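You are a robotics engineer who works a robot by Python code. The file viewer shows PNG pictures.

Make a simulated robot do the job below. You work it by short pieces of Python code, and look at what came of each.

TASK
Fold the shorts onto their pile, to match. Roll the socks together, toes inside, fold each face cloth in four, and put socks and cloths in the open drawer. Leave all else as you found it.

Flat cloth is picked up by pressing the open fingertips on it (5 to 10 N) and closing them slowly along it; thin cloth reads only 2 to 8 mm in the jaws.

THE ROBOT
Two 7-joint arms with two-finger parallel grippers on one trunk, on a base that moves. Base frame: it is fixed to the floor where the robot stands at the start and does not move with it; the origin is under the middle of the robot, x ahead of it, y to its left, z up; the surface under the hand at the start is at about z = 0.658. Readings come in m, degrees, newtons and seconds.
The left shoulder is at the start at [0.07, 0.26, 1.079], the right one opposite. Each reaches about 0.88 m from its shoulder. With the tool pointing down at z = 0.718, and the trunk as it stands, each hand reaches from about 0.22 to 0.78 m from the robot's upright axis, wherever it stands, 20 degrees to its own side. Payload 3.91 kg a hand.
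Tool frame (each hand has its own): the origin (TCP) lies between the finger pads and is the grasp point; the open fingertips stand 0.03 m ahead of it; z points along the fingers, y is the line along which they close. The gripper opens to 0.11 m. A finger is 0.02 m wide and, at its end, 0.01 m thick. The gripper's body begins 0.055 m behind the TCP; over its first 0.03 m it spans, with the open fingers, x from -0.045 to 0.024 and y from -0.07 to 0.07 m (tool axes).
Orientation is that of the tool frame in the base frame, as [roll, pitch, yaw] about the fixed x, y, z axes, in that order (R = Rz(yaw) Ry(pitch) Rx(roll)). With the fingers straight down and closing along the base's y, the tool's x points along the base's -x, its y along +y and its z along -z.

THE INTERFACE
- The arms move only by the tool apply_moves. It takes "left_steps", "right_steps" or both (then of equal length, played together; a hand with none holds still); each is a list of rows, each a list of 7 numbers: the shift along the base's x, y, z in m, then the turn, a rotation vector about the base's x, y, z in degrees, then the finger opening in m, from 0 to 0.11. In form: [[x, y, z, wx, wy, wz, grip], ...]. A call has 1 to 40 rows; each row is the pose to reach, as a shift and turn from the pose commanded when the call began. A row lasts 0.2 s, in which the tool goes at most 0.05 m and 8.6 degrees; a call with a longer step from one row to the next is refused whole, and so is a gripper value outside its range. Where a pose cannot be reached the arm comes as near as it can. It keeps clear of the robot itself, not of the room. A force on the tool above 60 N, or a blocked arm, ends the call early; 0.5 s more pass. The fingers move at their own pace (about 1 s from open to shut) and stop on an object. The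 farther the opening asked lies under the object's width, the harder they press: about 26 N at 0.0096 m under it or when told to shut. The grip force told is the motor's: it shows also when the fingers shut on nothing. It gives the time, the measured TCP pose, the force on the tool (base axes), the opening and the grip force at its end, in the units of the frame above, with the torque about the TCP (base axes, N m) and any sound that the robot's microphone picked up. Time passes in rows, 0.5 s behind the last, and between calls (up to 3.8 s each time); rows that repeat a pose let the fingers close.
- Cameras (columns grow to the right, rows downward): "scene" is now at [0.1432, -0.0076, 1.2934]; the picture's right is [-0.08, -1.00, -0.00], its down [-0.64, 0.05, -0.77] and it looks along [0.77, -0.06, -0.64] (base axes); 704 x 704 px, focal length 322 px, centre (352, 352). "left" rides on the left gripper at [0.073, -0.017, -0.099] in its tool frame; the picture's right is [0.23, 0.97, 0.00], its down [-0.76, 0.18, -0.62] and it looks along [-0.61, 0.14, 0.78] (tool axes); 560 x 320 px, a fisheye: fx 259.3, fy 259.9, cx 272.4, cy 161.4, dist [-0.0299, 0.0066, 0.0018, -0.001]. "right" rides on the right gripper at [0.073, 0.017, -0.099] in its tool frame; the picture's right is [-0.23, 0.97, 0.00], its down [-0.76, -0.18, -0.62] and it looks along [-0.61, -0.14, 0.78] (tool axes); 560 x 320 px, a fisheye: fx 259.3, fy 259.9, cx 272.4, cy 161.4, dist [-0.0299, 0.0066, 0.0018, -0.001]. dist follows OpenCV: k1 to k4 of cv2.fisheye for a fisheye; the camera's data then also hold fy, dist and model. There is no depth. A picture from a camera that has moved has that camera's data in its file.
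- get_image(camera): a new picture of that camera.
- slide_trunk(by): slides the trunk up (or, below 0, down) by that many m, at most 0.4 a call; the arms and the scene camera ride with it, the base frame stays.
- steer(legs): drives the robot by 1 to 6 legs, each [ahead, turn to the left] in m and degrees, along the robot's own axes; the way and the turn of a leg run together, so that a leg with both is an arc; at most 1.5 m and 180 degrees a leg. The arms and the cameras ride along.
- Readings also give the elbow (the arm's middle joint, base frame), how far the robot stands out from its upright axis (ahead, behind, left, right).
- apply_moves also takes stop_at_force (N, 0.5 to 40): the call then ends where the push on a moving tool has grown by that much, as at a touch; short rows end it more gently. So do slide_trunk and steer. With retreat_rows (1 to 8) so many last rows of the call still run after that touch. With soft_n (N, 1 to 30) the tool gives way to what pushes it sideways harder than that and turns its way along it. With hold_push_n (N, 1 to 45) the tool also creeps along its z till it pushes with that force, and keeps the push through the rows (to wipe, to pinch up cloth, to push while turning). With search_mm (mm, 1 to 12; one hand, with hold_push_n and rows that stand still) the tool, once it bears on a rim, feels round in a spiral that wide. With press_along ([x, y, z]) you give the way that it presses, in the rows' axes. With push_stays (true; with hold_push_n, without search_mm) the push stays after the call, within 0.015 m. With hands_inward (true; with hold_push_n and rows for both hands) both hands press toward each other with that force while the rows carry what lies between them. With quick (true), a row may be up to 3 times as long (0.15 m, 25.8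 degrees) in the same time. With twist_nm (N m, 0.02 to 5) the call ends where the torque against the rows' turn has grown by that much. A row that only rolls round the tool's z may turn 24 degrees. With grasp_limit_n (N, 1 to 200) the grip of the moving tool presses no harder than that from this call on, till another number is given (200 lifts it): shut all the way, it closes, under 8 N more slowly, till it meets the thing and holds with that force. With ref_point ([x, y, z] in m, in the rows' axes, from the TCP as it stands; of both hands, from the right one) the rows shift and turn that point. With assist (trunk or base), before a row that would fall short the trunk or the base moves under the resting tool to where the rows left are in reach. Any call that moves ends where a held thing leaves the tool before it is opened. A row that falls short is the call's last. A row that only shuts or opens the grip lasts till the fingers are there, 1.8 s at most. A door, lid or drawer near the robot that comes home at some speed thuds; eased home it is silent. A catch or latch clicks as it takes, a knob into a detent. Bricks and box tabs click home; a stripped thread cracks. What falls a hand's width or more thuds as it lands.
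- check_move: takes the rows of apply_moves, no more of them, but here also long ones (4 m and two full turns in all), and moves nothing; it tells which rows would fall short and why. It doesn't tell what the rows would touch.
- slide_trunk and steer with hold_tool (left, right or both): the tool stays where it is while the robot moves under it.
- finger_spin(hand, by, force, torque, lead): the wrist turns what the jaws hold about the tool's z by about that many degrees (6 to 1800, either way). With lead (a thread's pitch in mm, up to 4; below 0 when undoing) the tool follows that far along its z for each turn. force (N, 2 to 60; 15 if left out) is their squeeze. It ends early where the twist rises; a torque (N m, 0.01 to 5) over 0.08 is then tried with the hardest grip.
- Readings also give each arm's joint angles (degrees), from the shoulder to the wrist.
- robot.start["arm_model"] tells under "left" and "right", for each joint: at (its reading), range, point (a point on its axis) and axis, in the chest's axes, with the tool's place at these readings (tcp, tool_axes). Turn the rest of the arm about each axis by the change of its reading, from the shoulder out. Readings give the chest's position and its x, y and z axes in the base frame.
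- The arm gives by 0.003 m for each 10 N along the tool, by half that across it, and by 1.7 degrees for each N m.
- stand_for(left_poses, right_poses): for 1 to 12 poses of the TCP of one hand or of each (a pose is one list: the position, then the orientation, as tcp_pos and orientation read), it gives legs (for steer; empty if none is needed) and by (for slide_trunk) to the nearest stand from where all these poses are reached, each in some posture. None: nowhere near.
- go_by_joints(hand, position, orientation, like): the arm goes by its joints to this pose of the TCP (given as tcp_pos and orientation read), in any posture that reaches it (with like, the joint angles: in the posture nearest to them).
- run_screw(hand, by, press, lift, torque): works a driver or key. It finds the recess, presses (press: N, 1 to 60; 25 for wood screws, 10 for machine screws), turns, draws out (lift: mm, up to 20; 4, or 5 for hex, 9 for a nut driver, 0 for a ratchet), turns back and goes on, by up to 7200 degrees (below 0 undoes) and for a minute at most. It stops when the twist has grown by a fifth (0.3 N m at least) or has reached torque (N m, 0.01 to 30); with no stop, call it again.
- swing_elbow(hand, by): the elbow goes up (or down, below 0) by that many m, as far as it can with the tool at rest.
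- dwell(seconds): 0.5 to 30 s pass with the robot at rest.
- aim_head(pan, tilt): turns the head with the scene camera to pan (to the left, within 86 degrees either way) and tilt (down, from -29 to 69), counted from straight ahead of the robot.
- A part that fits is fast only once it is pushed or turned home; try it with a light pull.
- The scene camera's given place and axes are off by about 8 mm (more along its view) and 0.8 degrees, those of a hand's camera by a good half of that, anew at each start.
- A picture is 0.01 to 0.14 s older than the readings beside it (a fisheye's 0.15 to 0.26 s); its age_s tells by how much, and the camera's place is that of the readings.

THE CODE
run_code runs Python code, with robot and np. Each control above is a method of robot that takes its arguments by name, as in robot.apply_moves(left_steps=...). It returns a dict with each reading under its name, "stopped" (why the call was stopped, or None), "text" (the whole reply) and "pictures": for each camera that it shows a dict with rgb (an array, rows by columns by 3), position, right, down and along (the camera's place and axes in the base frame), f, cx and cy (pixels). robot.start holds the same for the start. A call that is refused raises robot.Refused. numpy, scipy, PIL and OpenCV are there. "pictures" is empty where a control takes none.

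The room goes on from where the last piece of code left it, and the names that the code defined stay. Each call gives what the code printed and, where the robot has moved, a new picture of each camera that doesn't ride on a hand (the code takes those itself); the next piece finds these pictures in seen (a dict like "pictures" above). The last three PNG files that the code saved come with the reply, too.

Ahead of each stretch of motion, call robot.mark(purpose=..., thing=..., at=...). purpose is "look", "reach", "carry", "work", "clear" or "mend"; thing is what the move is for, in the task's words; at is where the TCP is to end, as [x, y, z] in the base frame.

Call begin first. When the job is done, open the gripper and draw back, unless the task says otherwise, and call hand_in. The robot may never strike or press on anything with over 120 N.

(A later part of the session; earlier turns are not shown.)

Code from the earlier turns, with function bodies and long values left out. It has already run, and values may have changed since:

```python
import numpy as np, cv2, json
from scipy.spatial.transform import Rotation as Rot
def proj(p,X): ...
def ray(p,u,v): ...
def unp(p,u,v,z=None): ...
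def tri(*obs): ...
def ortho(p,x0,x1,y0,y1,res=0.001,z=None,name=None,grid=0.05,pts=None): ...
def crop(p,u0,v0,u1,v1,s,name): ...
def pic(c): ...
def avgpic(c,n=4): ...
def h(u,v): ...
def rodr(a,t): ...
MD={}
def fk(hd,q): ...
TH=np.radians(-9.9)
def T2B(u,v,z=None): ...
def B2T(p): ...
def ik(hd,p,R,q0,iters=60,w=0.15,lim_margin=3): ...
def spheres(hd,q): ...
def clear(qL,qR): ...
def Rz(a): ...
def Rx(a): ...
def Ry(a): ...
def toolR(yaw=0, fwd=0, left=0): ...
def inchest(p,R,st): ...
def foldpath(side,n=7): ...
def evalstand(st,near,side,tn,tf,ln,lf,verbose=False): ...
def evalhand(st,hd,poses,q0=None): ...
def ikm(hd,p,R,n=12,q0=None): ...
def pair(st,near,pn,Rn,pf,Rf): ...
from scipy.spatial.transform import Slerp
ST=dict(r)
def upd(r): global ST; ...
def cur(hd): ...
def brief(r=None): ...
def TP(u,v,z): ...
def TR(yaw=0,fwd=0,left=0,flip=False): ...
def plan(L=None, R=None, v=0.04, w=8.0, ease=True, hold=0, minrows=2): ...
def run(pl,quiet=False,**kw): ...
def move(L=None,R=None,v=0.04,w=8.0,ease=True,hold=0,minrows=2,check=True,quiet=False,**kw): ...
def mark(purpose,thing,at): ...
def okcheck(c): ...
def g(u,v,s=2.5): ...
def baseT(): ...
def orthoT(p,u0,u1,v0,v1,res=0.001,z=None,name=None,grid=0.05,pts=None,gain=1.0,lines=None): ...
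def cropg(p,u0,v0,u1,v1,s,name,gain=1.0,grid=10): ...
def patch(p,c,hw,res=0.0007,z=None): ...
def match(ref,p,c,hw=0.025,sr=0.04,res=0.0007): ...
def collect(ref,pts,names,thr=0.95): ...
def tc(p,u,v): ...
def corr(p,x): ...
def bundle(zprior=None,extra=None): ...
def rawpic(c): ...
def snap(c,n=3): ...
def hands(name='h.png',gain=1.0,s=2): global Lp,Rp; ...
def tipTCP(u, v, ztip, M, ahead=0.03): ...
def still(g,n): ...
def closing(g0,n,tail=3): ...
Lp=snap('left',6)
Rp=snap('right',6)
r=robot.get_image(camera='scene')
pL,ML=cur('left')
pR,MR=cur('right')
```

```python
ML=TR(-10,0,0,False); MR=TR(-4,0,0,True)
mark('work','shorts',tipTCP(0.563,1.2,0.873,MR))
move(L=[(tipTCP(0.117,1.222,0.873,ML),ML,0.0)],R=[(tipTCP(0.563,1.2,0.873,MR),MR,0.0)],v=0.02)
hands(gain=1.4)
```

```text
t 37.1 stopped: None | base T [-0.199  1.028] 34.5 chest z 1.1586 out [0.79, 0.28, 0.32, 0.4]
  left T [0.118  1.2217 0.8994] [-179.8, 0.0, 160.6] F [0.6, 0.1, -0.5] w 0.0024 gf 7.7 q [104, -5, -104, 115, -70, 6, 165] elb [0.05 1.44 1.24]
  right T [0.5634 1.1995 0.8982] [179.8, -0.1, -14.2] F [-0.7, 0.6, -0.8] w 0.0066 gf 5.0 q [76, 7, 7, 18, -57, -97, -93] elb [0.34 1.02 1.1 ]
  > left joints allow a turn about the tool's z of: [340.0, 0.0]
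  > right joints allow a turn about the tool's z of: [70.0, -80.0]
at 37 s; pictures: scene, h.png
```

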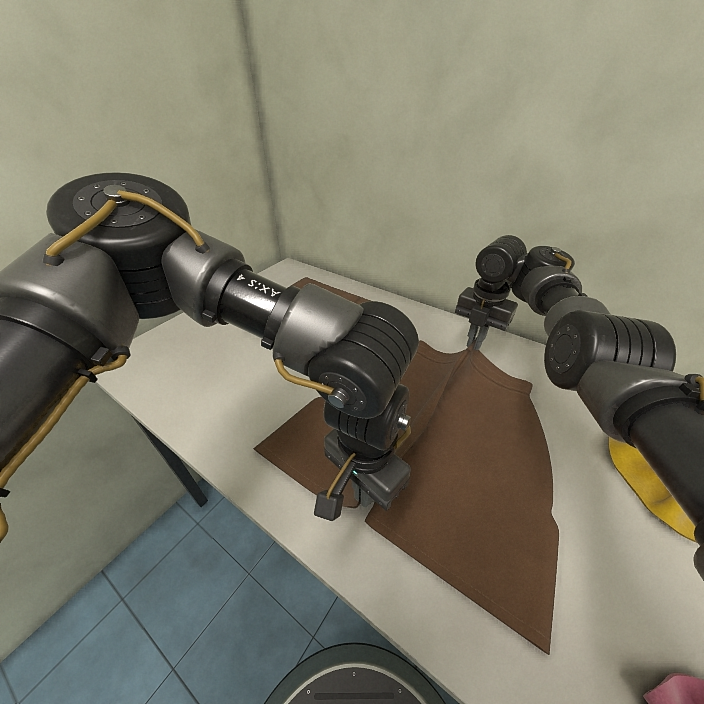

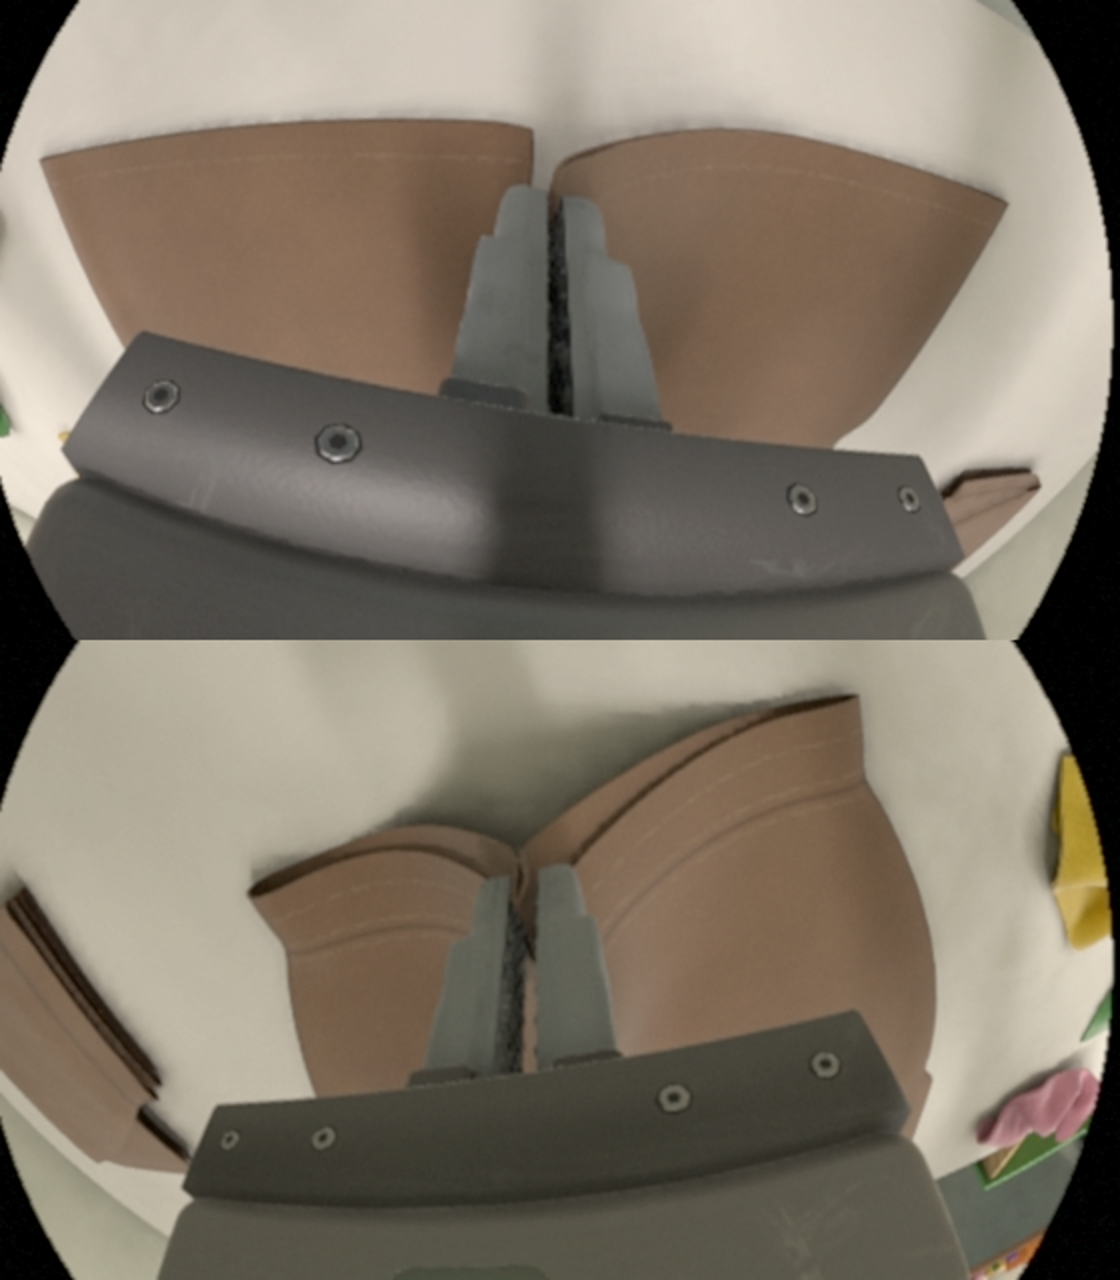

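```python
orthoT(Lp,0.0,0.25,0.88,1.55,res=0.0005,name='o.png',grid=0.02,gain=1.4)
print(B2T(unp(Lp,*h(532,130))),B2T(unp(Lp,*h(42,159))),B2T(unp(Lp,*h(1006,204))))
```

```text
[0.11138811 1.21555411 0.803     ] [0.10593748 0.93147263 0.803     ] [0.10374449 1.47561273 0.803     ]
at 37 s; pictures: o.png
```

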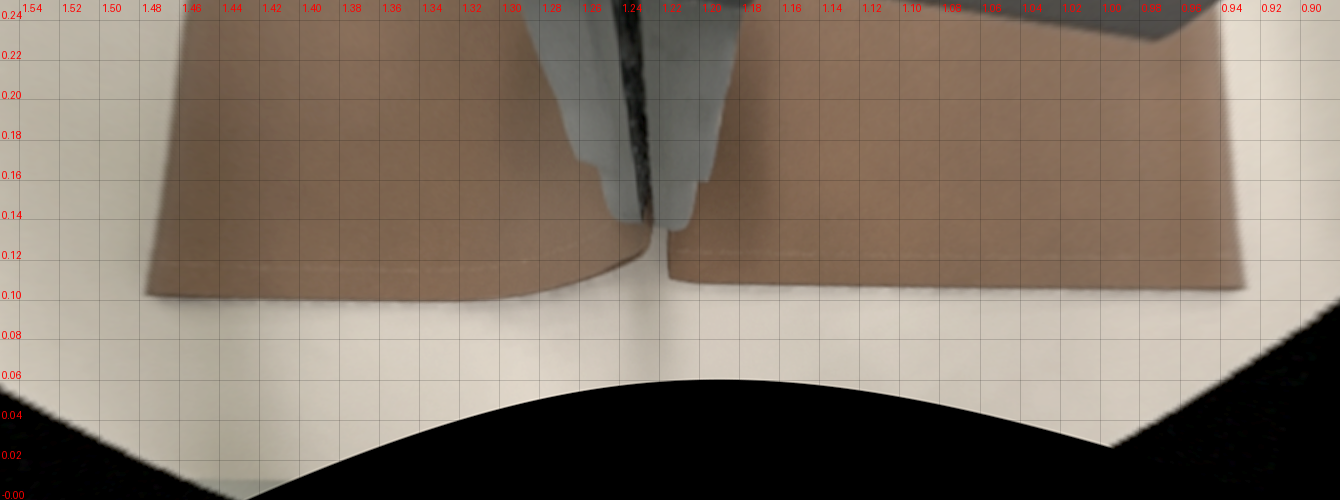

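```python
ML=TR(-4,0,0,False)
mark('mend','shorts',tipTCP(0.127,1.207,0.803,ML))
move(L=[(tipTCP(0.126,1.208,0.822,ML),ML,0.0)],v=0.025,quiet=True)
run(dict(left_steps=still(0.11,1)))
hands(gain=1.4)
```

```text
t 39.7 stopped: None | base T [-0.199  1.028] 34.5 chest z 1.1586 out [0.79, 0.28, 0.32, 0.4]
  left T [0.1259 1.2079 0.8518] [-179.8, -0.2, 165.9] F [0.1, 0.1, 0.2] w 0.1099 gf 0.1 q [98, -8, -108, 110, -70, 1, 168] elb [0.06 1.42 1.2 ]
  right T [0.5633 1.1993 0.898 ] [179.7, -0.1, -14.2] F [-0.7, 0.6, -0.8] w 0.0066 gf 4.8 q [76, 7, 7, 18, -57, -97, -93] elb [0.34 1.02 1.1 ]
  > left joints allow a turn about the tool's z of: [320.0, 0.0]
at 40 s; pictures: scene, h.png
```

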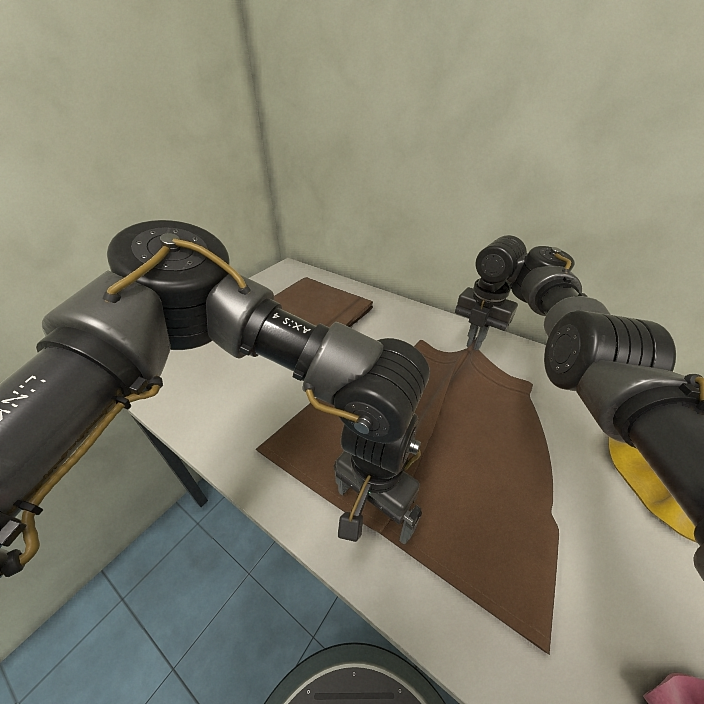

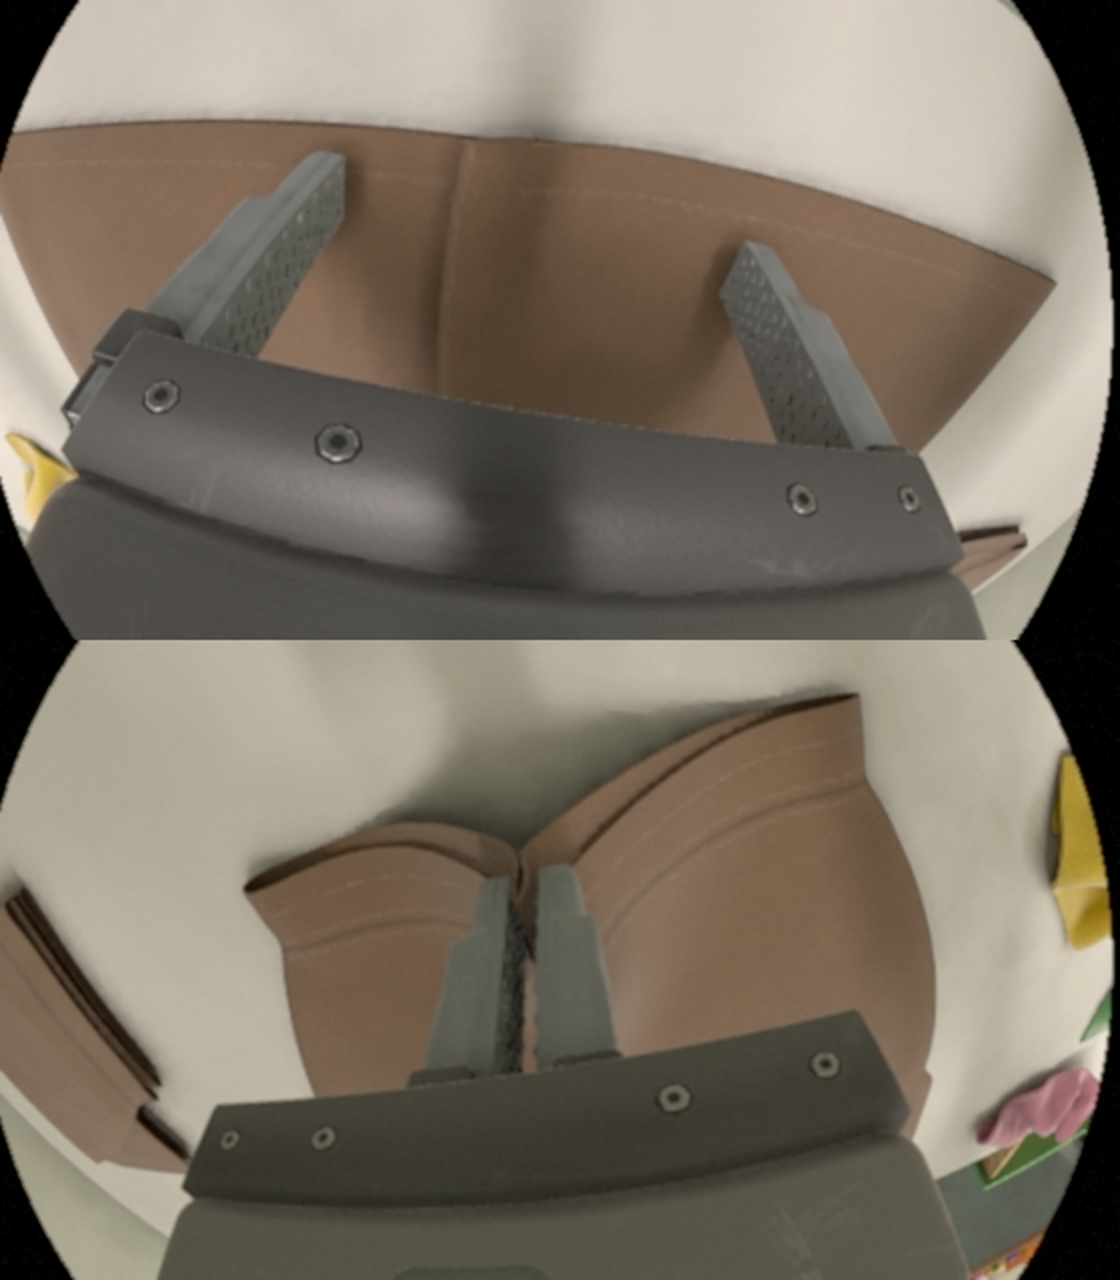

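```python
print(B2T(unp(Lp,*h(465,140),z=0.806)))
ML=TR(-4,0,0,False)
mark('mend','shorts',tipTCP(0.13,1.2,0.803,ML))
move(L=[(tipTCP(0.130,1.2,0.813,ML),ML,0.068)],v=0.025,hold=1,quiet=True)
run(dict(left_steps=still(0.068,4)+closing(0.068,4,1)),hold_push_n=8)
hands(gain=1.4)
cropg(Lp,230,50,330,150,8,'c1.png',gain=1.6,grid=0)
```

```text
[0.10956653 1.18193162 0.806     ]
t 44.6 stopped: None | base T [-0.199  1.028] 34.6 chest z 1.1583 out [0.79, 0.28, 0.33, 0.4]
  left T [0.1301 1.2005 0.8328] [179.8, 0.1, 166.0] F [1.5, 1.7, 8.8] w 0.008 gf 15.2 q [96, -10, -110, 107, -68, 0, 168] elb [0.07 1.41 1.19]
  right T [0.563  1.1993 0.8982] [179.8, -0.1, -14.1] F [-0.6, 0.6, -0.8] w 0.0066 gf 5.1 q [76, 7, 7, 18, -57, -97, -93] elb [0.34 1.02 1.1 ]
  > left joints allow a turn about the tool's z of: [270.0, 0.0]
at 45 s; pictures: scene, h.png, c1.png
```

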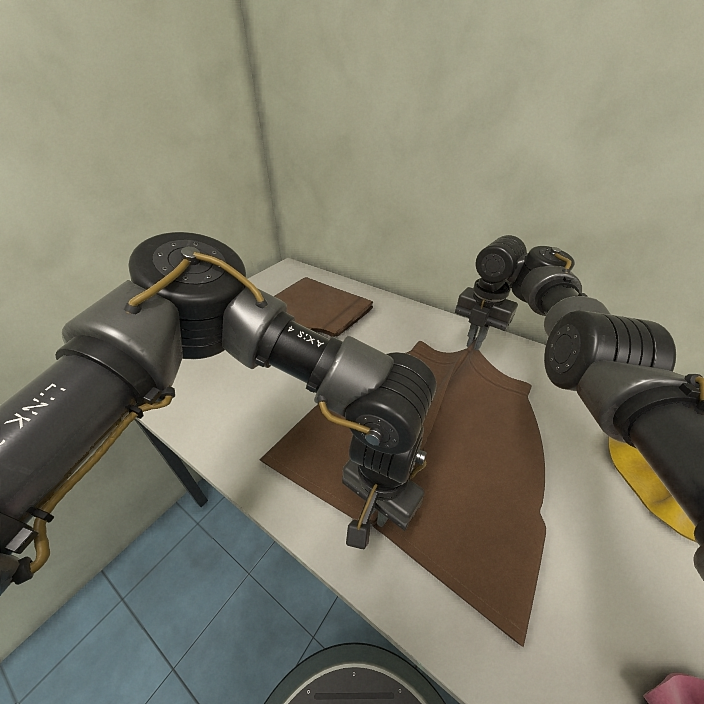

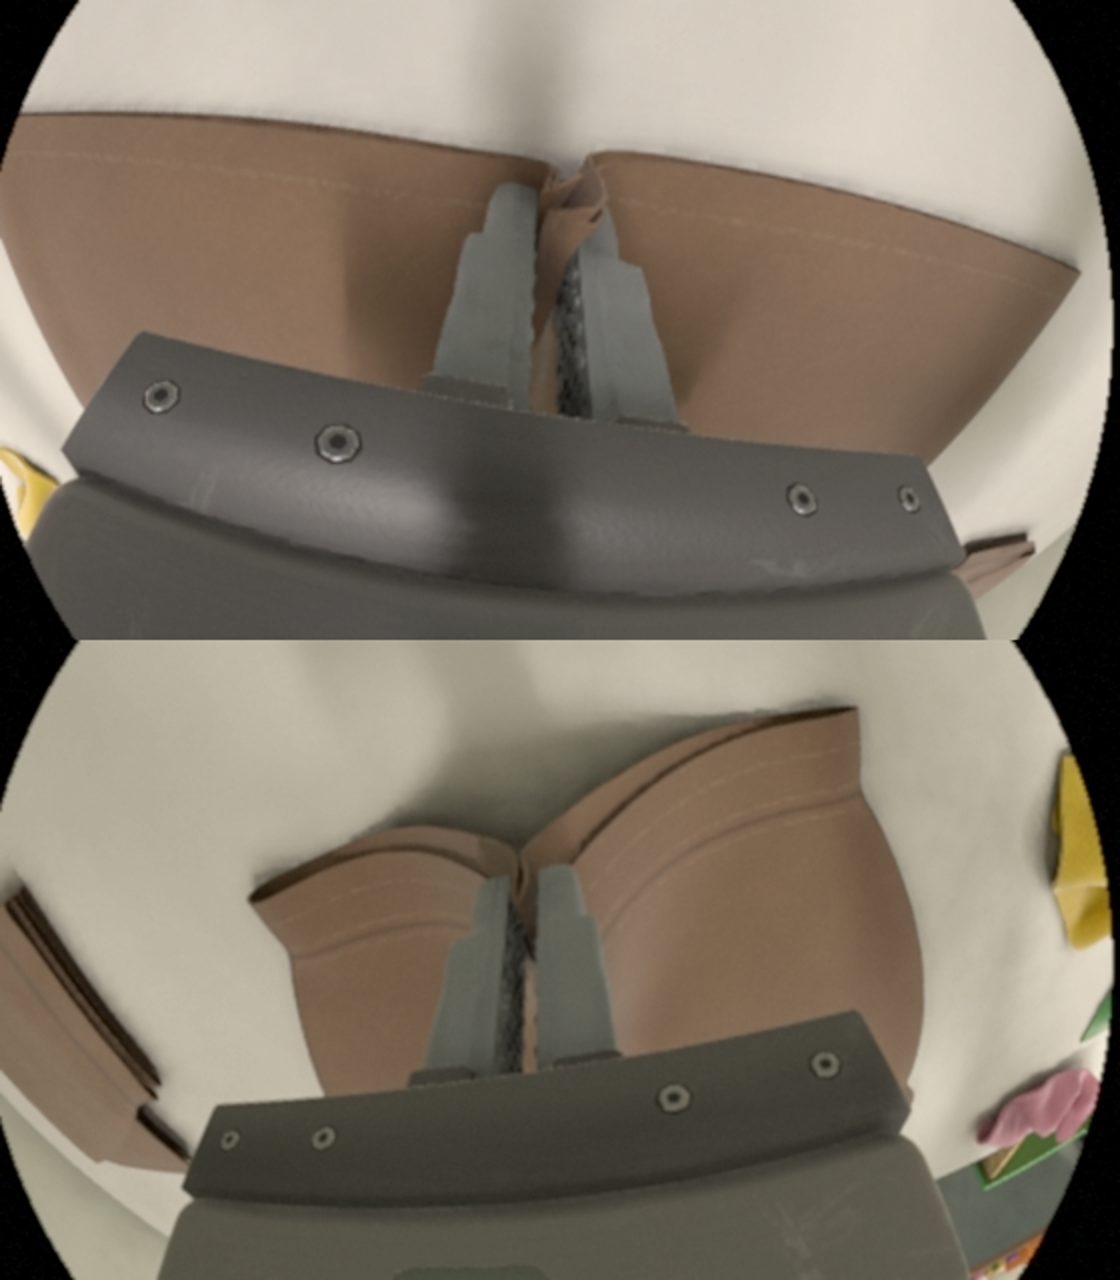

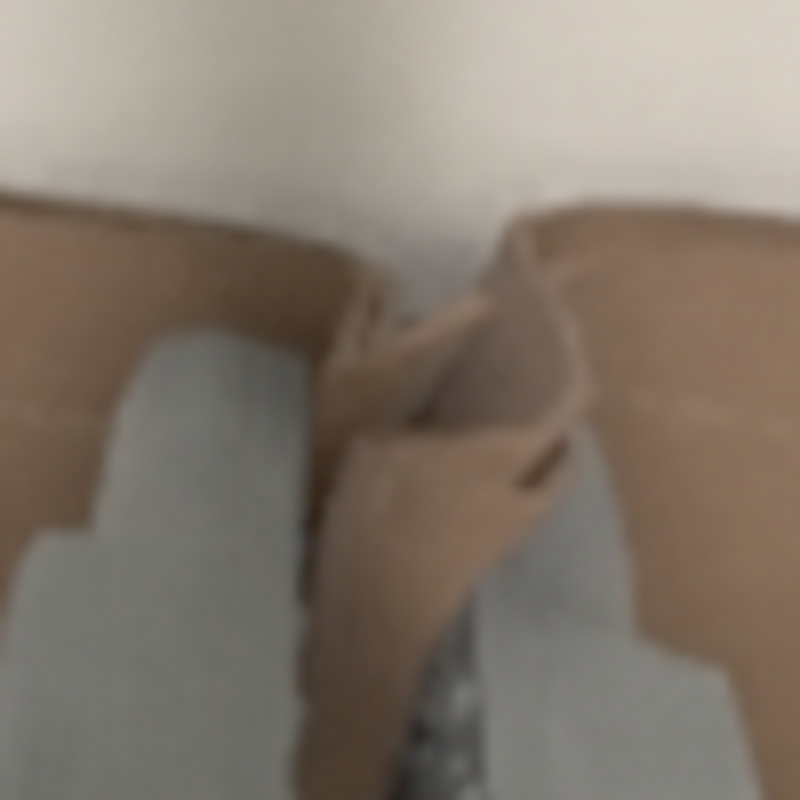

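```python
def linepose(cu,cv,ang,h,D=0.44,tl=0,tr=0,hL=None):
    # line from the left hand (hem) to the right hand (waist) points at ang (table frame); tl,tr: fingertips lean to the line's right (+) 
    d=np.array([np.cos(np.radians(ang)),np.sin(np.radians(ang))])*D/2
    ML=TR(ang,0,-tl,False); MR=TR(ang,0,-tr,True)
    return (tipTCP(cu-d[0],cv-d[1],0.803+(h if hL is None else hL),ML),ML,0.0),(tipTCP(cu+d[0],cv+d[1],0.803+h,MR),MR,0.0)
ws=[linepose(0.345,1.21,-6,0.09,hL=0.07),linepose(0.32,1.23,-18,0.2),linepose(0.27,1.26,-38,0.3)]
pl=plan(L=[w[0] for w in ws],R=[w[1] for w in ws],v=0.03,w=5)
print(len(pl['left_steps']),robot.check_move(**pl)['text'])
```

```text
14 right hand would fall short: row 8, 9, 10, 11, 12, 13, 14 (row 8: joint 4, 5 at its end (1 is at the shoulder); short by 0.027 m and 2.0 degrees; another posture of the arm reaches the last pose; with assist the robot looks for a place from which the rows are in reach)
at 45 s; pictures: scene
```

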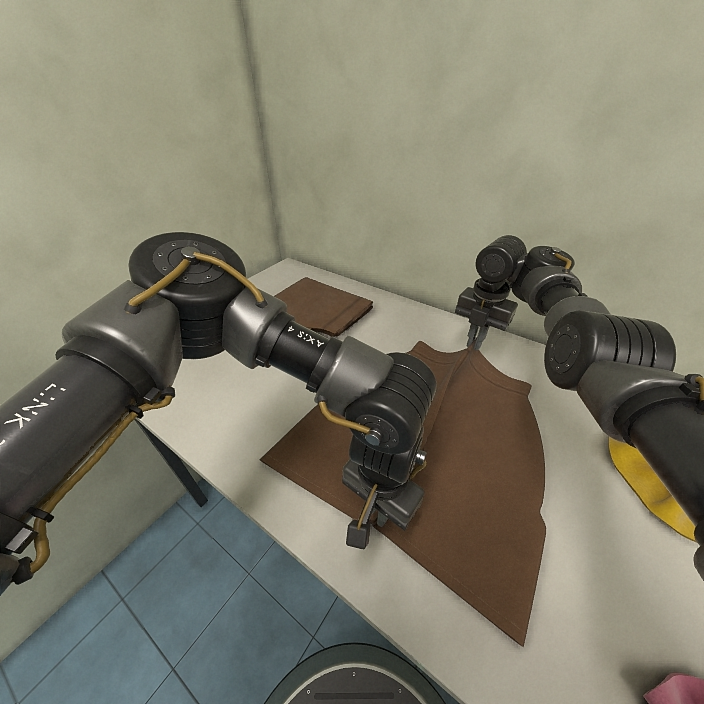

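```python
def tochest(p,M):
    c=np.array(ST['chest position']); A=np.array(ST['chest axes']); return A@(np.array(p)-c),A@M
def selfmotion(hd,q,sgn,n=200):
    m=MD[hd]; p,R,_,_=fk(hd,q); out=[]; prev=None
    for i in range(n):
        t,Rc,pts,axs=fk(hd,q); J=np.vstack([np.cross(axs,t-pts).T,axs.T]); nv=np.linalg.svd(J)[2][-1]
        if prev is None: nv*=sgn*np.sign(nv[2])
        elif nv@prev<0: nv=-nv
        prev=nv; q2,e,ea=ik(hd,p,R,q+3*nv,lim_margin=0)
        if e>0.002 or np.linalg.norm(q2-q)<0.5: break
        q=q2; out.append((q.copy(),fk(hd,q)[2][3][2]))
    return out
q=np.array(ST['right_joint angles'])
for cu,cv,ang,hh in[(0.345,1.2,0,0.065),(0.32,1.22,-8,0.09),(0.30,1.23,-12,0.10),(0.28,1.24,-18,0.11)]:
    w=linepose(cu,cv,ang,hh)[1]; pc,Rc=tochest(w[0],w[1]); q,e,ea=ik('right',pc,Rc,q); print((cu,cv,ang,hh),q.round(),round(e,4))
    o=selfmotion('right',q,-1)
    for a in o[::12]+o[-1:]: print('   ',a[0].round(),round(a[1],3))
```

```text
(0.345, 1.2, 0, 0.065) [ 76.   7.   7.  17. -56. -96. -99.] 0.0001
    [ 77.   8.   5.  15. -56. -94. -98.] -0.054
    [  84.    8.   -7.    0.  -54.  -81. -100.] -0.006
    [  84.    8.   -7.    0.  -54.  -81. -100.] -0.006
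    [  84.    8.   -7.    0.  -54.  -81. -100.] -0.006
    [  84.    8.   -7.    0.  -54.  -81. -100.] -0.006
    [  84.    8.   -7.    0.  -54.  -81. -100.] -0.006
    [  84.    8.   -7.    0.  -54.  -81. -100.] -0.006
    [  84.    8.   -7.    0.  -54.  -81. -100.] -0.006
    [  84.    8.   -7.    0.  -54.  -81. -100.] -0.006
    [  84.    8.   -7.    0.  -54.  -81. -100.] -0.006
    [  84.    8.   -7.    0.  -54.  -81. -100.] -0.006
    [  84.    8.   -7.    0.  -54.  -81. -100.] -0.006
    [  84.    8.   -7.    0.  -54.  -81. -100.] -0.006
    [  84.    8.   -7.    0.  -54.  -81. -100.] -0.006
    [  84.    8.   -7.    0.  -54.  -81. -100.] -0.006
    [  84.    8.   -7.    0.  -54.  -81. -100.] -0.006
    [  84.    8.   -7.    0.  -54.  -81. -100.] -0.006
    [ 84.   8.  -5.   2. -54. -82. -99.] -0.011
(0.32, 1.22, -8, 0.09) [  77.    6.   24.   18.  -81. -112.  -68.] 0.0002
    [  77.    6.   22.   17.  -81. -110.  -68.] -0.055
    [ 84.   9.  -2.   5. -81. -87. -66.] -0.008
    [ 86.   9. -10.   2. -80. -80. -66.] 0.006
(0.3, 1.23, -12, 0.1) [  83.    8.   14.    5.  -81. -104.  -61.] 0.0087
    [  84.    8.   12.    4.  -81. -102.  -61.] -0.011
    [ 86.   8.   5.   1. -80. -95. -62.] 0.002
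    [ 86.   8.   5.   1. -80. -95. -62.] 0.002
    [ 86.   8.   5.   1. -80. -95. -62.] 0.002
    [ 86.   8.   5.   1. -80. -95. -62.] 0.002
    [ 86.   8.   5.   1. -80. -95. -62.] 0.002
    [ 86.   8.   5.   1. -80. -95. -62.] 0.002
    [ 86.   8.   5.   1. -80. -95. -62.] 0.002
    [ 86.   8.   5.   1. -80. -95. -62.] 0.002
    [ 86.   8.   5.   1. -80. -95. -62.] 0.002
    [ 86.   8.   5.   1. -80. -95. -62.] 0.002
    [ 86.   8.   5.   1. -80. -95. -62.] 0.002
    [ 86.   8.   5.   1. -80. -95. -62.] 0.002
    [ 86.   8.   5.   1. -80. -95. -62.] 0.002
    [ 86.   8.   5.   1. -80. -95. -62.] 0.002
    [ 86.   8.   5.   1. -80. -95. -62.] 0.002
    [ 86.   8.   5.   1. -80. -95. -62.] 0.002
    [ 85.   8.   7.   2. -80. -97. -62.] -0.002
(0.28, 1.24, -18, 0.11) [  82.    7.   22.    5.  -81. -112.  -54.] 0.0316
    [  83.    7.   20.    4.  -81. -110.  -55.] -0.017
    [  85.    8.   13.    1.  -80. -103.  -55.] -0.003
    [  85.    8.   13.    1.  -80. -103.  -55.] -0.003
    [  85.    8.   13.    1.  -80. -103.  -55.] -0.003
    [  85.    8.   13.    1.  -80. -103.  -55.] -0.003
    [  85.    8.   13.    1.  -80. -103.  -55.] -0.003
    [  85.    8.   13.    1.  -80. -103.  -55.] -0.003
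    [  85.    8.   13.    1.  -80. -103.  -55.] -0.003
    [  85.    8.   13.    1.  -80. -103.  -55.] -0.003
    [  85.    8.   13.    1.  -80. -103.  -55.] -0.003
    [  85.    8.   13.    1.  -80. -103.  -55.] -0.003
    [  85.    8.   13.    1.  -80. -103.  -55.] -0.003
    [  85.    8.   13.    1.  -80. -103.  -55.] -0.003
    [  85.    8.   13.    1.  -80. -103.  -55.] -0.003
    [  85.    8.   13.    1.  -80. -103.  -55.] -0.003
    [  85.    8.   13.    1.  -80. -103.  -55.] -0.003
    [  85.    8.   13.    1.  -80. -103.  -55.] -0.003
    [  84.    7.   15.    2.  -80. -105.  -55.] -0.007
at 45 s; pictures: none, as the robot has not moved
```

```python
def selfmotion(hd,q,sgn,n=300):
    m=MD[hd]; p,R,_,_=fk(hd,q); out=[]; prev=None
    for i in range(n):
        t,Rc,pts,axs=fk(hd,q); J=np.vstack([np.cross(axs,t-pts).T,axs.T]); nv=np.linalg.svd(J)[2][-1]
        if prev is None: nv*=sgn*np.sign(nv[2])
        elif nv@prev<0: nv=-nv
        prev=nv; q2=q+3*nv
        for _ in range(3):
            t,Rc,pts,axs=fk(hd,q2); J=np.vstack([np.cross(axs,t-pts).T,axs.T]); q2=q2+np.degrees(np.linalg.pinv(J,1e-4)@np.r_[p-t,Rot.from_matrix(R@Rc.T).as_rotvec()])
        if (q2<m['rng'][:,0]).any() or (q2>m['rng'][:,1]).any(): break
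        q=q2; out.append((q.copy(),fk(hd,q)[2][3][2]))
    return out
for cu,cv,ang,hh in[(0.345,1.2,0,0.065),(0.355,1.2,0,0.065),(0.36,1.2,0,0.065),(0.365,1.2,0,0.065),(0.355,1.2,0,0.0)]:
    q=np.array(ST['right_joint angles'])
    w=linepose(cu,cv,ang,hh)[1]; pc,Rc=tochest(w[0],w[1]); q,e,ea=ik('right',pc,Rc,q,iters=200); print((cu,cv,ang,hh),q.round(),round(e,4))
    for sg in(-1,1):
        o=selfmotion('right',q,sg)
        print('  ',sg,[ (a[0].round().astype(int).tolist(),round(float(a[1]),2)) for a in o[10::20]+o[-1:]])
```

```text
(0.345, 1.2, 0, 0.065) [ 76.   7.   7.  17. -56. -96. -99.] 0.0001
   -1 [([83, 8, -5, 3, -55, -83, -99], -0.01)]
   1 [([68, 4, 13, 35, -41, -106, -114], -0.11), ([64, 2, 0, 45, 3, -109, -150], -0.14), ([65, 2, -8, 41, 27, -108, -170], -0.13)]
(0.355, 1.2, 0, 0.065) [  77.    7.    4.   15.  -47.  -93. -107.] 0.0002
   -1 [([83, 8, -3, 3, -46, -84, -107], -0.02)]
   1 [([69, 4, 9, 33, -32, -104, -122], -0.11), ([66, 2, -3, 39, 12, -106, -159], -0.12), ([68, 2, -7, 35, 28, -104, -172], -0.11)]
(0.36, 1.2, 0, 0.065) [  78.    7.    3.   14.  -42.  -92. -111.] 0.0001
   -1 [([82, 8, -2, 4, -41, -85, -112], -0.02)]
   1 [([70, 4, 8, 32, -26, -102, -126], -0.1), ([68, 2, -4, 35, 18, -104, -164], -0.11), ([70, 2, -5, 32, 26, -102, -171], -0.1)]
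(0.365, 1.2, 0, 0.065) [  78.    7.    2.   13.  -38.  -91. -116.] 0.0002
   -1 [([83, 7, -2, 2, -35, -84, -117], -0.01)]
   1 [([70, 5, 6, 30, -21, -101, -131], -0.1), ([71, 2, -4, 29, 23, -101, -169], -0.09), ([71, 2, -4, 28, 25, -100, -170], -0.09)]
(0.355, 1.2, 0, 0.0) [  73.    7.   -1.   14.  -35.  -85. -117.] 0.0001
   -1 [([77, 7, -5, 3, -33, -79, -118], -0.05)]
   1 [([65, 4, 4, 30, -18, -95, -133], -0.13), ([67, 0, -1, 26, 26, -93, -171], -0.12), ([67, 0, -1, 26, 26, -93, -171], -0.12)]
at 45 s; pictures: none, as the robot has not moved
```

```python
def lean(M,az,t):
    # lean the fingertips by t toward table azimuth az
    a=np.radians(az)+TH; return Rot.from_rotvec(np.array([np.sin(a),-np.cos(a),0])*t,degrees=True).as_matrix()@M
def lp(cu,cv,ang,h,D=0.44,lL=(0,0),lR=(0,0),hL=None,yL=0,yR=0):
    d=np.array([np.cos(np.radians(ang)),np.sin(np.radians(ang))])*D/2
    ML=lean(TR(ang+yL,0,0,False),*lL); MR=lean(TR(ang+yR,0,0,True),*lR)
    return (tipTCP(cu-d[0],cv-d[1],0.803+(h if hL is None else hL),ML),ML,0.0),(tipTCP(cu+d[0],cv+d[1],0.803+h,MR),MR,0.0)
for az in(0,35,70,-35):
  for t in(20,35,50):
    ws=[lp(0.35,1.205,-6,0.09,hL=0.07,lR=(az,t*0.3)),lp(0.33,1.22,-16,0.19,lR=(az,t*0.7)),lp(0.29,1.25,-32,0.28,lR=(az,t))]
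    pl=plan(L=[w[0] for w in ws],R=[w[1] for w in ws],v=0.03,w=5)
    print(az,t,len(pl['left_steps']),robot.check_move(**pl)['text'][:200])
```

```text
0 20 13 right hand would fall short: row 5, 6, 7, 8, 9, 10, 11, 12, 13 (row 5: joint 5, 6 at its end (1 is at the shoulder); short by 0.011 m and 1.0 degrees; another posture of the arm reaches the last pose;
0 35 13 right hand would fall short: row 6, 7, 8, 9, 10, 11, 12, 13 (row 6: joint 6 at its end (1 is at the shoulder); short by 0.023 m and 3.0 degrees; another posture of the arm reaches the last pose; with 
0 50 14 right hand would fall short: row 8, 9, 10, 11, 12, 13, 14 (row 8: joint 6 at its end (1 is at the shoulder); short by 0.021 m and 4.0 degrees; another posture of the arm reaches the last pose; with as
35 20 13 right hand would fall short: row 5, 6, 7, 8, 9, 10, 11, 12, 13 (row 5: joint 5, 6 at its end (1 is at the shoulder); short by 0.015 m and 2.0 degrees; another posture of the arm reaches the last pose;
35 35 13 right hand would fall short: row 6, 7, 8, 9, 10, 11, 12, 13 (row 6: joint 6 at its end (1 is at the shoulder); short by 0.013 m and 2.0 degrees; another posture of the arm reaches the last pose; with 
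35 50 14 right hand would fall short: row 10, 11, 12, 13, 14 (row 10: joint 6 at its end (1 is at the shoulder); short by 0.004 m and 1.0 degrees; another posture of the arm reaches the last pose; with assist 
70 20 13 right hand would fall short: row 5, 6, 7, 8, 9, 10, 11, 12, 13 (row 5: joint 5, 6 at its end (1 is at the shoulder); short by 0.007 m and 1.0 degrees; another posture of the arm reaches the last pose;
70 35 13 right hand would fall short: row 5, 6, 7, 8, 9, 10, 11, 12, 13 (row 5: joint 5, 6 at its end (1 is at the shoulder); short by 0.022 m and 4.0 degrees; another posture of the arm reaches the last pose;
70 50 14 right hand would fall short: row 7, 8, 9, 10, 11, 12, 13, 14 (row 7: joint 6 at its end (1 is at the shoulder); short by 0.019 m and 3.0 degrees; another posture of the arm reaches the last pose; with
-35 20 13 right hand would fall short: row 6, 7, 8, 9, 10, 11, 12, 13 (row 6: joint 5, 6 at its end (1 is at the shoulder); short by 0.015 m and 2.0 degrees; another posture of the arm reaches the last pose; wi
-35 35 13 right hand would fall short: row 5, 6, 7, 8, 9, 10, 11, 12, 13 (row 5: joint 5, 6 at its end (1 is at the shoulder); short by 0.005 m and 1.0 degrees; another posture of the arm reaches the last pose;
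-35 50 14 right hand would fall short: row 6, 7, 8, 9, 10, 11, 12, 13, 14 (row 6: joint 5, 6 at its end (1 is at the shoulder); short by 0.023 m and 5.0 degrees; another posture of the arm reaches the last pose
at 45 s; pictures: scene
```

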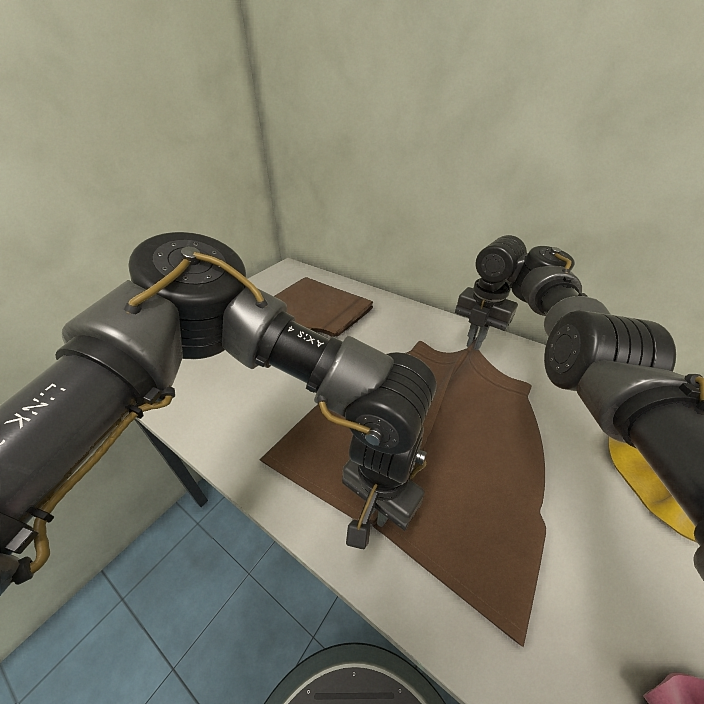

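```python
for t in(15,20,25,30):
    q=np.array(ST['right_joint angles'])
    ws=[lp(0.348,1.2,-3,0.07,hL=0.06,lR=(0,t),yL=-8)]
    w=ws[0][1]; pc,Rc=tochest(w[0],w[1]); q,e,ea=ik('right',pc,Rc,q,iters=200); print(t,q.round(),round(e,4))
    print(robot.check_move(**plan(L=[w[0] for w in ws],R=[w[1] for w in ws],v=0.02,w=5))['text'][:200])
    for sg in(-1,1):
        o=selfmotion('right',q,sg,150)
        print('  ',sg,[ (a[0].round().astype(int).tolist(),round(float(a[1]),2)) for a in o[10::25]+o[-1:]])
```

```text
15 [  65.    3.   16.   43.  -81. -109.  -76.] 0.0002
every row is in reach
   -1 [([66, 4, 14, 40, -84, -107, -72], -0.12)]
   1 [([59, 2, 14, 56, -60, -110, -96], -0.17), ([53, 5, -6, 67, -4, -108, -139], -0.2), ([56, 7, -22, 62, 40, -109, -171], -0.18)]
20 [  61.    2.   15.   52.  -81. -110.  -76.] 0.0002
every row is in reach
   -1 [([56, 2, 10, 63, -58, -108, -96], -0.19), ([51, 6, -10, 72, -1, -106, -138], -0.21), ([55, 9, -28, 67, 45, -107, -171], -0.19)]
   1 [([62, 2, 15, 51, -83, -110, -74], -0.15)]
25 [  58.    2.   11.   59.  -81. -109.  -75.] 0.0002
every row is in reach
   -1 [([53, 3, 5, 68, -58, -106, -95], -0.2), ([49, 8, -15, 76, 0, -104, -136], -0.23), ([53, 10, -32, 71, 49, -106, -171], -0.2)]
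   1 [([58, 2, 11, 58, -83, -109, -73], -0.17)]
30 [  55.    4.    5.   65.  -81. -106.  -72.] 0.0001
every row is in reach
   -1 [([50, 5, -1, 73, -57, -104, -92], -0.22), ([47, 10, -19, 80, 1, -102, -134], -0.23), ([52, 12, -38, 73, 55, -103, -172], -0.21)]
   1 [([55, 4, 6, 64, -83, -106, -70], -0.19)]
at 45 s; pictures: scene
```

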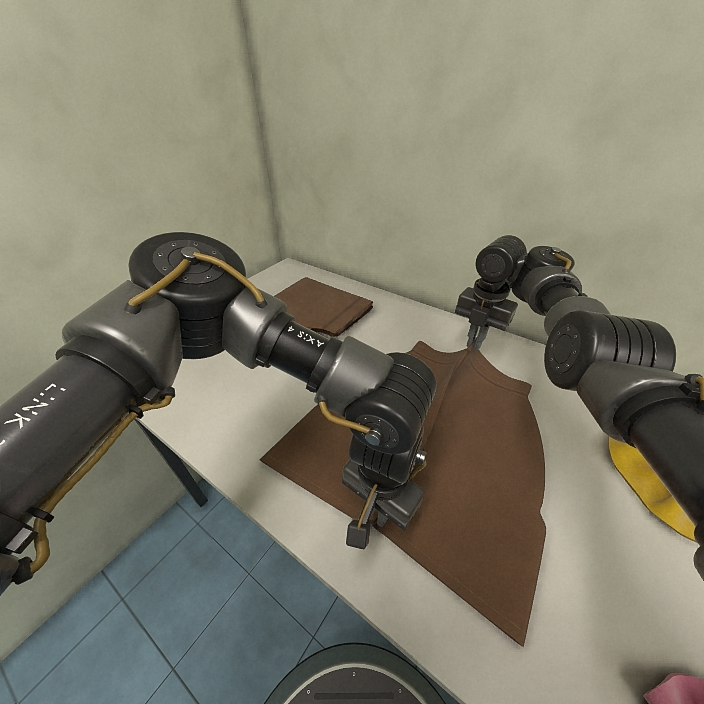

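```python
def track(hd,q,p0,M0,p1,M1,n=12):
    sl=Slerp([0,1],Rot.from_matrix([M0,M1])); worst=0
    for s in np.linspace(0,1,n+1)[1:]:
        q,e,ea=ik(hd,p0+(p1-p0)*s,sl(s).as_matrix(),q,iters=40,lim_margin=1); worst=max(worst,e+0.002*ea)
    return q,worst
q0=np.array(ST['right_joint angles']); p0,M0=tochest(*cur('right'))
for dz in(0,0.15):
 for hh in(0.07,0.15,0.28):
  for cu in(0.38,0.41,0.44,0.47):
    for t in(15,30,45):
        w=lp(cu,1.2,-3,hh,lR=(15,t))[1]; pc,Rc=tochest(w[0]-[0,0,dz],w[1])
        q,e=track('right',q0,p0,M0,pc,Rc)
        if e>0.003: continue
        res_=[selfmotion('right',q,sg,90) for sg in(-1,1)]
        best=min((a[0][2],a[0].round().astype(int).tolist()) for o in res_ for a in o+[(q,0)])
        if best[0]<-60: print(dz,hh,cu,t,q.round().astype(int).tolist(),'->',best[1])
```

```text
0 0.07 0.38 15 [68, 10, 3, 37, -69, -92, -84] -> [105, 12, -147, 52, -45, 29, -1]
0 0.07 0.38 30 [57, 12, -3, 61, -75, -87, -72] -> [109, 17, -145, 72, -40, 1, 8]
0 0.07 0.38 45 [50, 23, -26, 80, -57, -76, -68] -> [109, 18, -147, 84, -38, -22, 14]
0 0.07 0.41 30 [60, 15, -10, 56, -62, -80, -82] -> [106, 16, -147, 63, -38, 7, 4]
0 0.07 0.41 45 [53, 24, -29, 74, -48, -72, -76] -> [106, 19, -145, 76, -36, -19, 9]
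0 0.07 0.44 30 [63, 16, -15, 47, -51, -74, -92] -> [102, 15, -145, 52, -39, 12, -2]
0 0.07 0.44 45 [56, 24, -31, 67, -41, -67, -83] -> [104, 19, -145, 68, -34, -14, 4]
0 0.07 0.47 30 [68, 16, -18, 36, -40, -68, -103] -> [86, 11, -71, 7, -57, -23, -69]
0 0.07 0.47 45 [59, 23, -32, 58, -35, -62, -91] -> [101, 18, -146, 59, -32, -9, 1]
0 0.15 0.41 45 [59, 18, -14, 73, -69, -82, -70] -> [116, 19, -147, 80, -39, -13, 10]
0 0.15 0.44 30 [71, 14, -7, 46, -61, -83, -88] -> [111, 15, -147, 54, -42, 17, -2]
0 0.15 0.44 45 [61, 21, -20, 67, -57, -76, -79] -> [113, 19, -146, 72, -38, -9, 5]
0 0.15 0.47 30 [75, 15, -13, 36, -47, -76, -100] -> [93, 11, -64, 4, -62, -30, -73]
0 0.15 0.47 45 [64, 22, -24, 60, -47, -70, -87] -> [110, 18, -147, 63, -36, -4, 1]
0 0.28 0.44 30 [86, 12, 0, 35, -65, -94, -89] -> [106, 10, -62, 4, -75, -36, -68]
0 0.28 0.47 45 [78, 17, -13, 53, -61, -81, -86] -> [121, 17, -145, 60, -43, 7, -3]
0.15 0.07 0.38 30 [48, 18, -28, 56, -39, -64, -87] -> [90, 14, -146, 58, -32, -3, 6]
0.15 0.07 0.38 45 [45, 27, -50, 69, -19, -59, -82] -> [89, 15, -146, 68, -29, -28, 9]
0.15 0.07 0.41 30 [52, 17, -29, 46, -33, -60, -95] -> [87, 13, -145, 47, -31, 3, 1]
0.15 0.07 0.41 45 [47, 24, -47, 61, -17, -54, -87] -> [87, 15, -147, 60, -26, -22, 6]
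0.15 0.07 0.44 30 [57, 14, -28, 32, -26, -53, -105] -> [72, 9, -77, 8, -43, -18, -66]
0.15 0.07 0.44 45 [49, 22, -45, 51, -15, -49, -94] -> [84, 14, -146, 50, -24, -16, 1]
0.15 0.07 0.47 45 [53, 18, -42, 38, -13, -42, -101] -> [80, 12, -146, 36, -23, -7, -2]
0.15 0.15 0.38 15 [62, 11, -6, 38, -57, -81, -91] -> [97, 11, -147, 47, -41, 26, -1]
0.15 0.15 0.38 30 [51, 17, -17, 62, -57, -76, -79] -> [100, 16, -145, 67, -36, -2, 7]
0.15 0.15 0.38 45 [47, 27, -39, 78, -37, -68, -75] -> [99, 18, -145, 78, -34, -26, 12]
0.15 0.15 0.41 30 [55, 17, -20, 54, -48, -71, -88] -> [98, 15, -146, 58, -35, 3, 3]
0.15 0.15 0.41 45 [50, 26, -39, 71, -32, -64, -81] -> [98, 18, -146, 71, -32, -22, 8]
0.15 0.15 0.44 30 [59, 17, -22, 44, -40, -66, -97] -> [94, 13, -146, 46, -35, 10, -1]
0.15 0.15 0.44 45 [52, 25, -39, 62, -28, -59, -88] -> [96, 17, -146, 62, -29, -16, 4]
0.15 0.15 0.47 45 [55, 22, -38, 53, -24, -54, -95] -> [92, 16, -145, 52, -28, -10, -1]
0.15 0.28 0.41 30 [66, 12, -1, 53, -73, -89, -78] -> [112, 16, -146, 65, -42, 10, 3]
0.15 0.28 0.41 45 [57, 20, -18, 74, -64, -79, -72] -> [114, 19, -146, 79, -39, -14, 10]
0.15 0.28 0.44 30 [69, 15, -9, 47, -59, -81, -89] -> [109, 15, -147, 54, -41, 16, -1]
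0.15 0.28 0.44 45 [60, 22, -23, 68, -53, -73, -80] -> [111, 19, -146, 71, -37, -10, 5]
0.15 0.28 0.47 30 [73, 15, -14, 37, -46, -75, -101] -> [92, 10, -69, 4, -61, -25, -70]
0.15 0.28 0.47 45 [63, 22, -26, 60, -44, -68, -88] -> [108, 18, -147, 62, -35, -5, 1]
at 45 s; pictures: none, as the robot has not moved
```

```python
ws=[lp(0.39,1.203,-3,0.08,lR=(15,22),yL=-5)]
mark('work','shorts',ws[0][1][0])
move(L=[w[0] for w in ws],R=[w[1] for w in ws],v=0.02,w=5)
r=upd(robot.swing_elbow(hand='right',by=0.25)); brief()
hands(gain=1.4)
```

```text
t 46.9 stopped: None | base T [-0.199  1.028] 34.5 chest z 1.1583 out [0.78, 0.28, 0.32, 0.42]
  left T [0.17   1.2141 0.91  ] [179.8, 0.1, 162.2] F [1.0, -0.3, -0.9] w 0.0073 gf 13.6 q [104, -9, -104, 102, -72, 11, 158] elb [0.06 1.41 1.24]
  right T [0.5987 1.1893 0.911 ] [-173.0, -20.7, -14.2] F [-1.4, 0.5, -0.8] w 0.0066 gf 4.7 q [65, 11, 0, 46, -71, -89, -80] elb [0.34 0.99 1.03]
  > left joints allow a turn about the tool's z of: [270.0, -10.0]
  > right joints allow a turn about the tool's z of: [360.0, -120.0]
t 49.8 stopped: None | base T [-0.199  1.028] 34.5 chest z 1.1583 out [0.78, 0.28, 0.32, 0.44]
  left T [0.1699 1.2141 0.9097] [179.8, 0.1, 162.2] F [1.0, -0.2, -0.7] w 0.0073 gf 13.2 q [104, -9, -104, 102, -71, 11, 158] elb [0.06 1.41 1.24]
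  right T [0.5988 1.1893 0.9108] [-173.0, -20.6, -14.2] F [-1.3, 0.4, -0.4] w 0.0066 gf 5.0 q [98, 20, -114, 50, -64, 2, -19] elb [0.37 0.98 1.2 ]
  > right hand out of reach, approached as far as the arm can: row 1
at 50 s; pictures: scene, h.png
```

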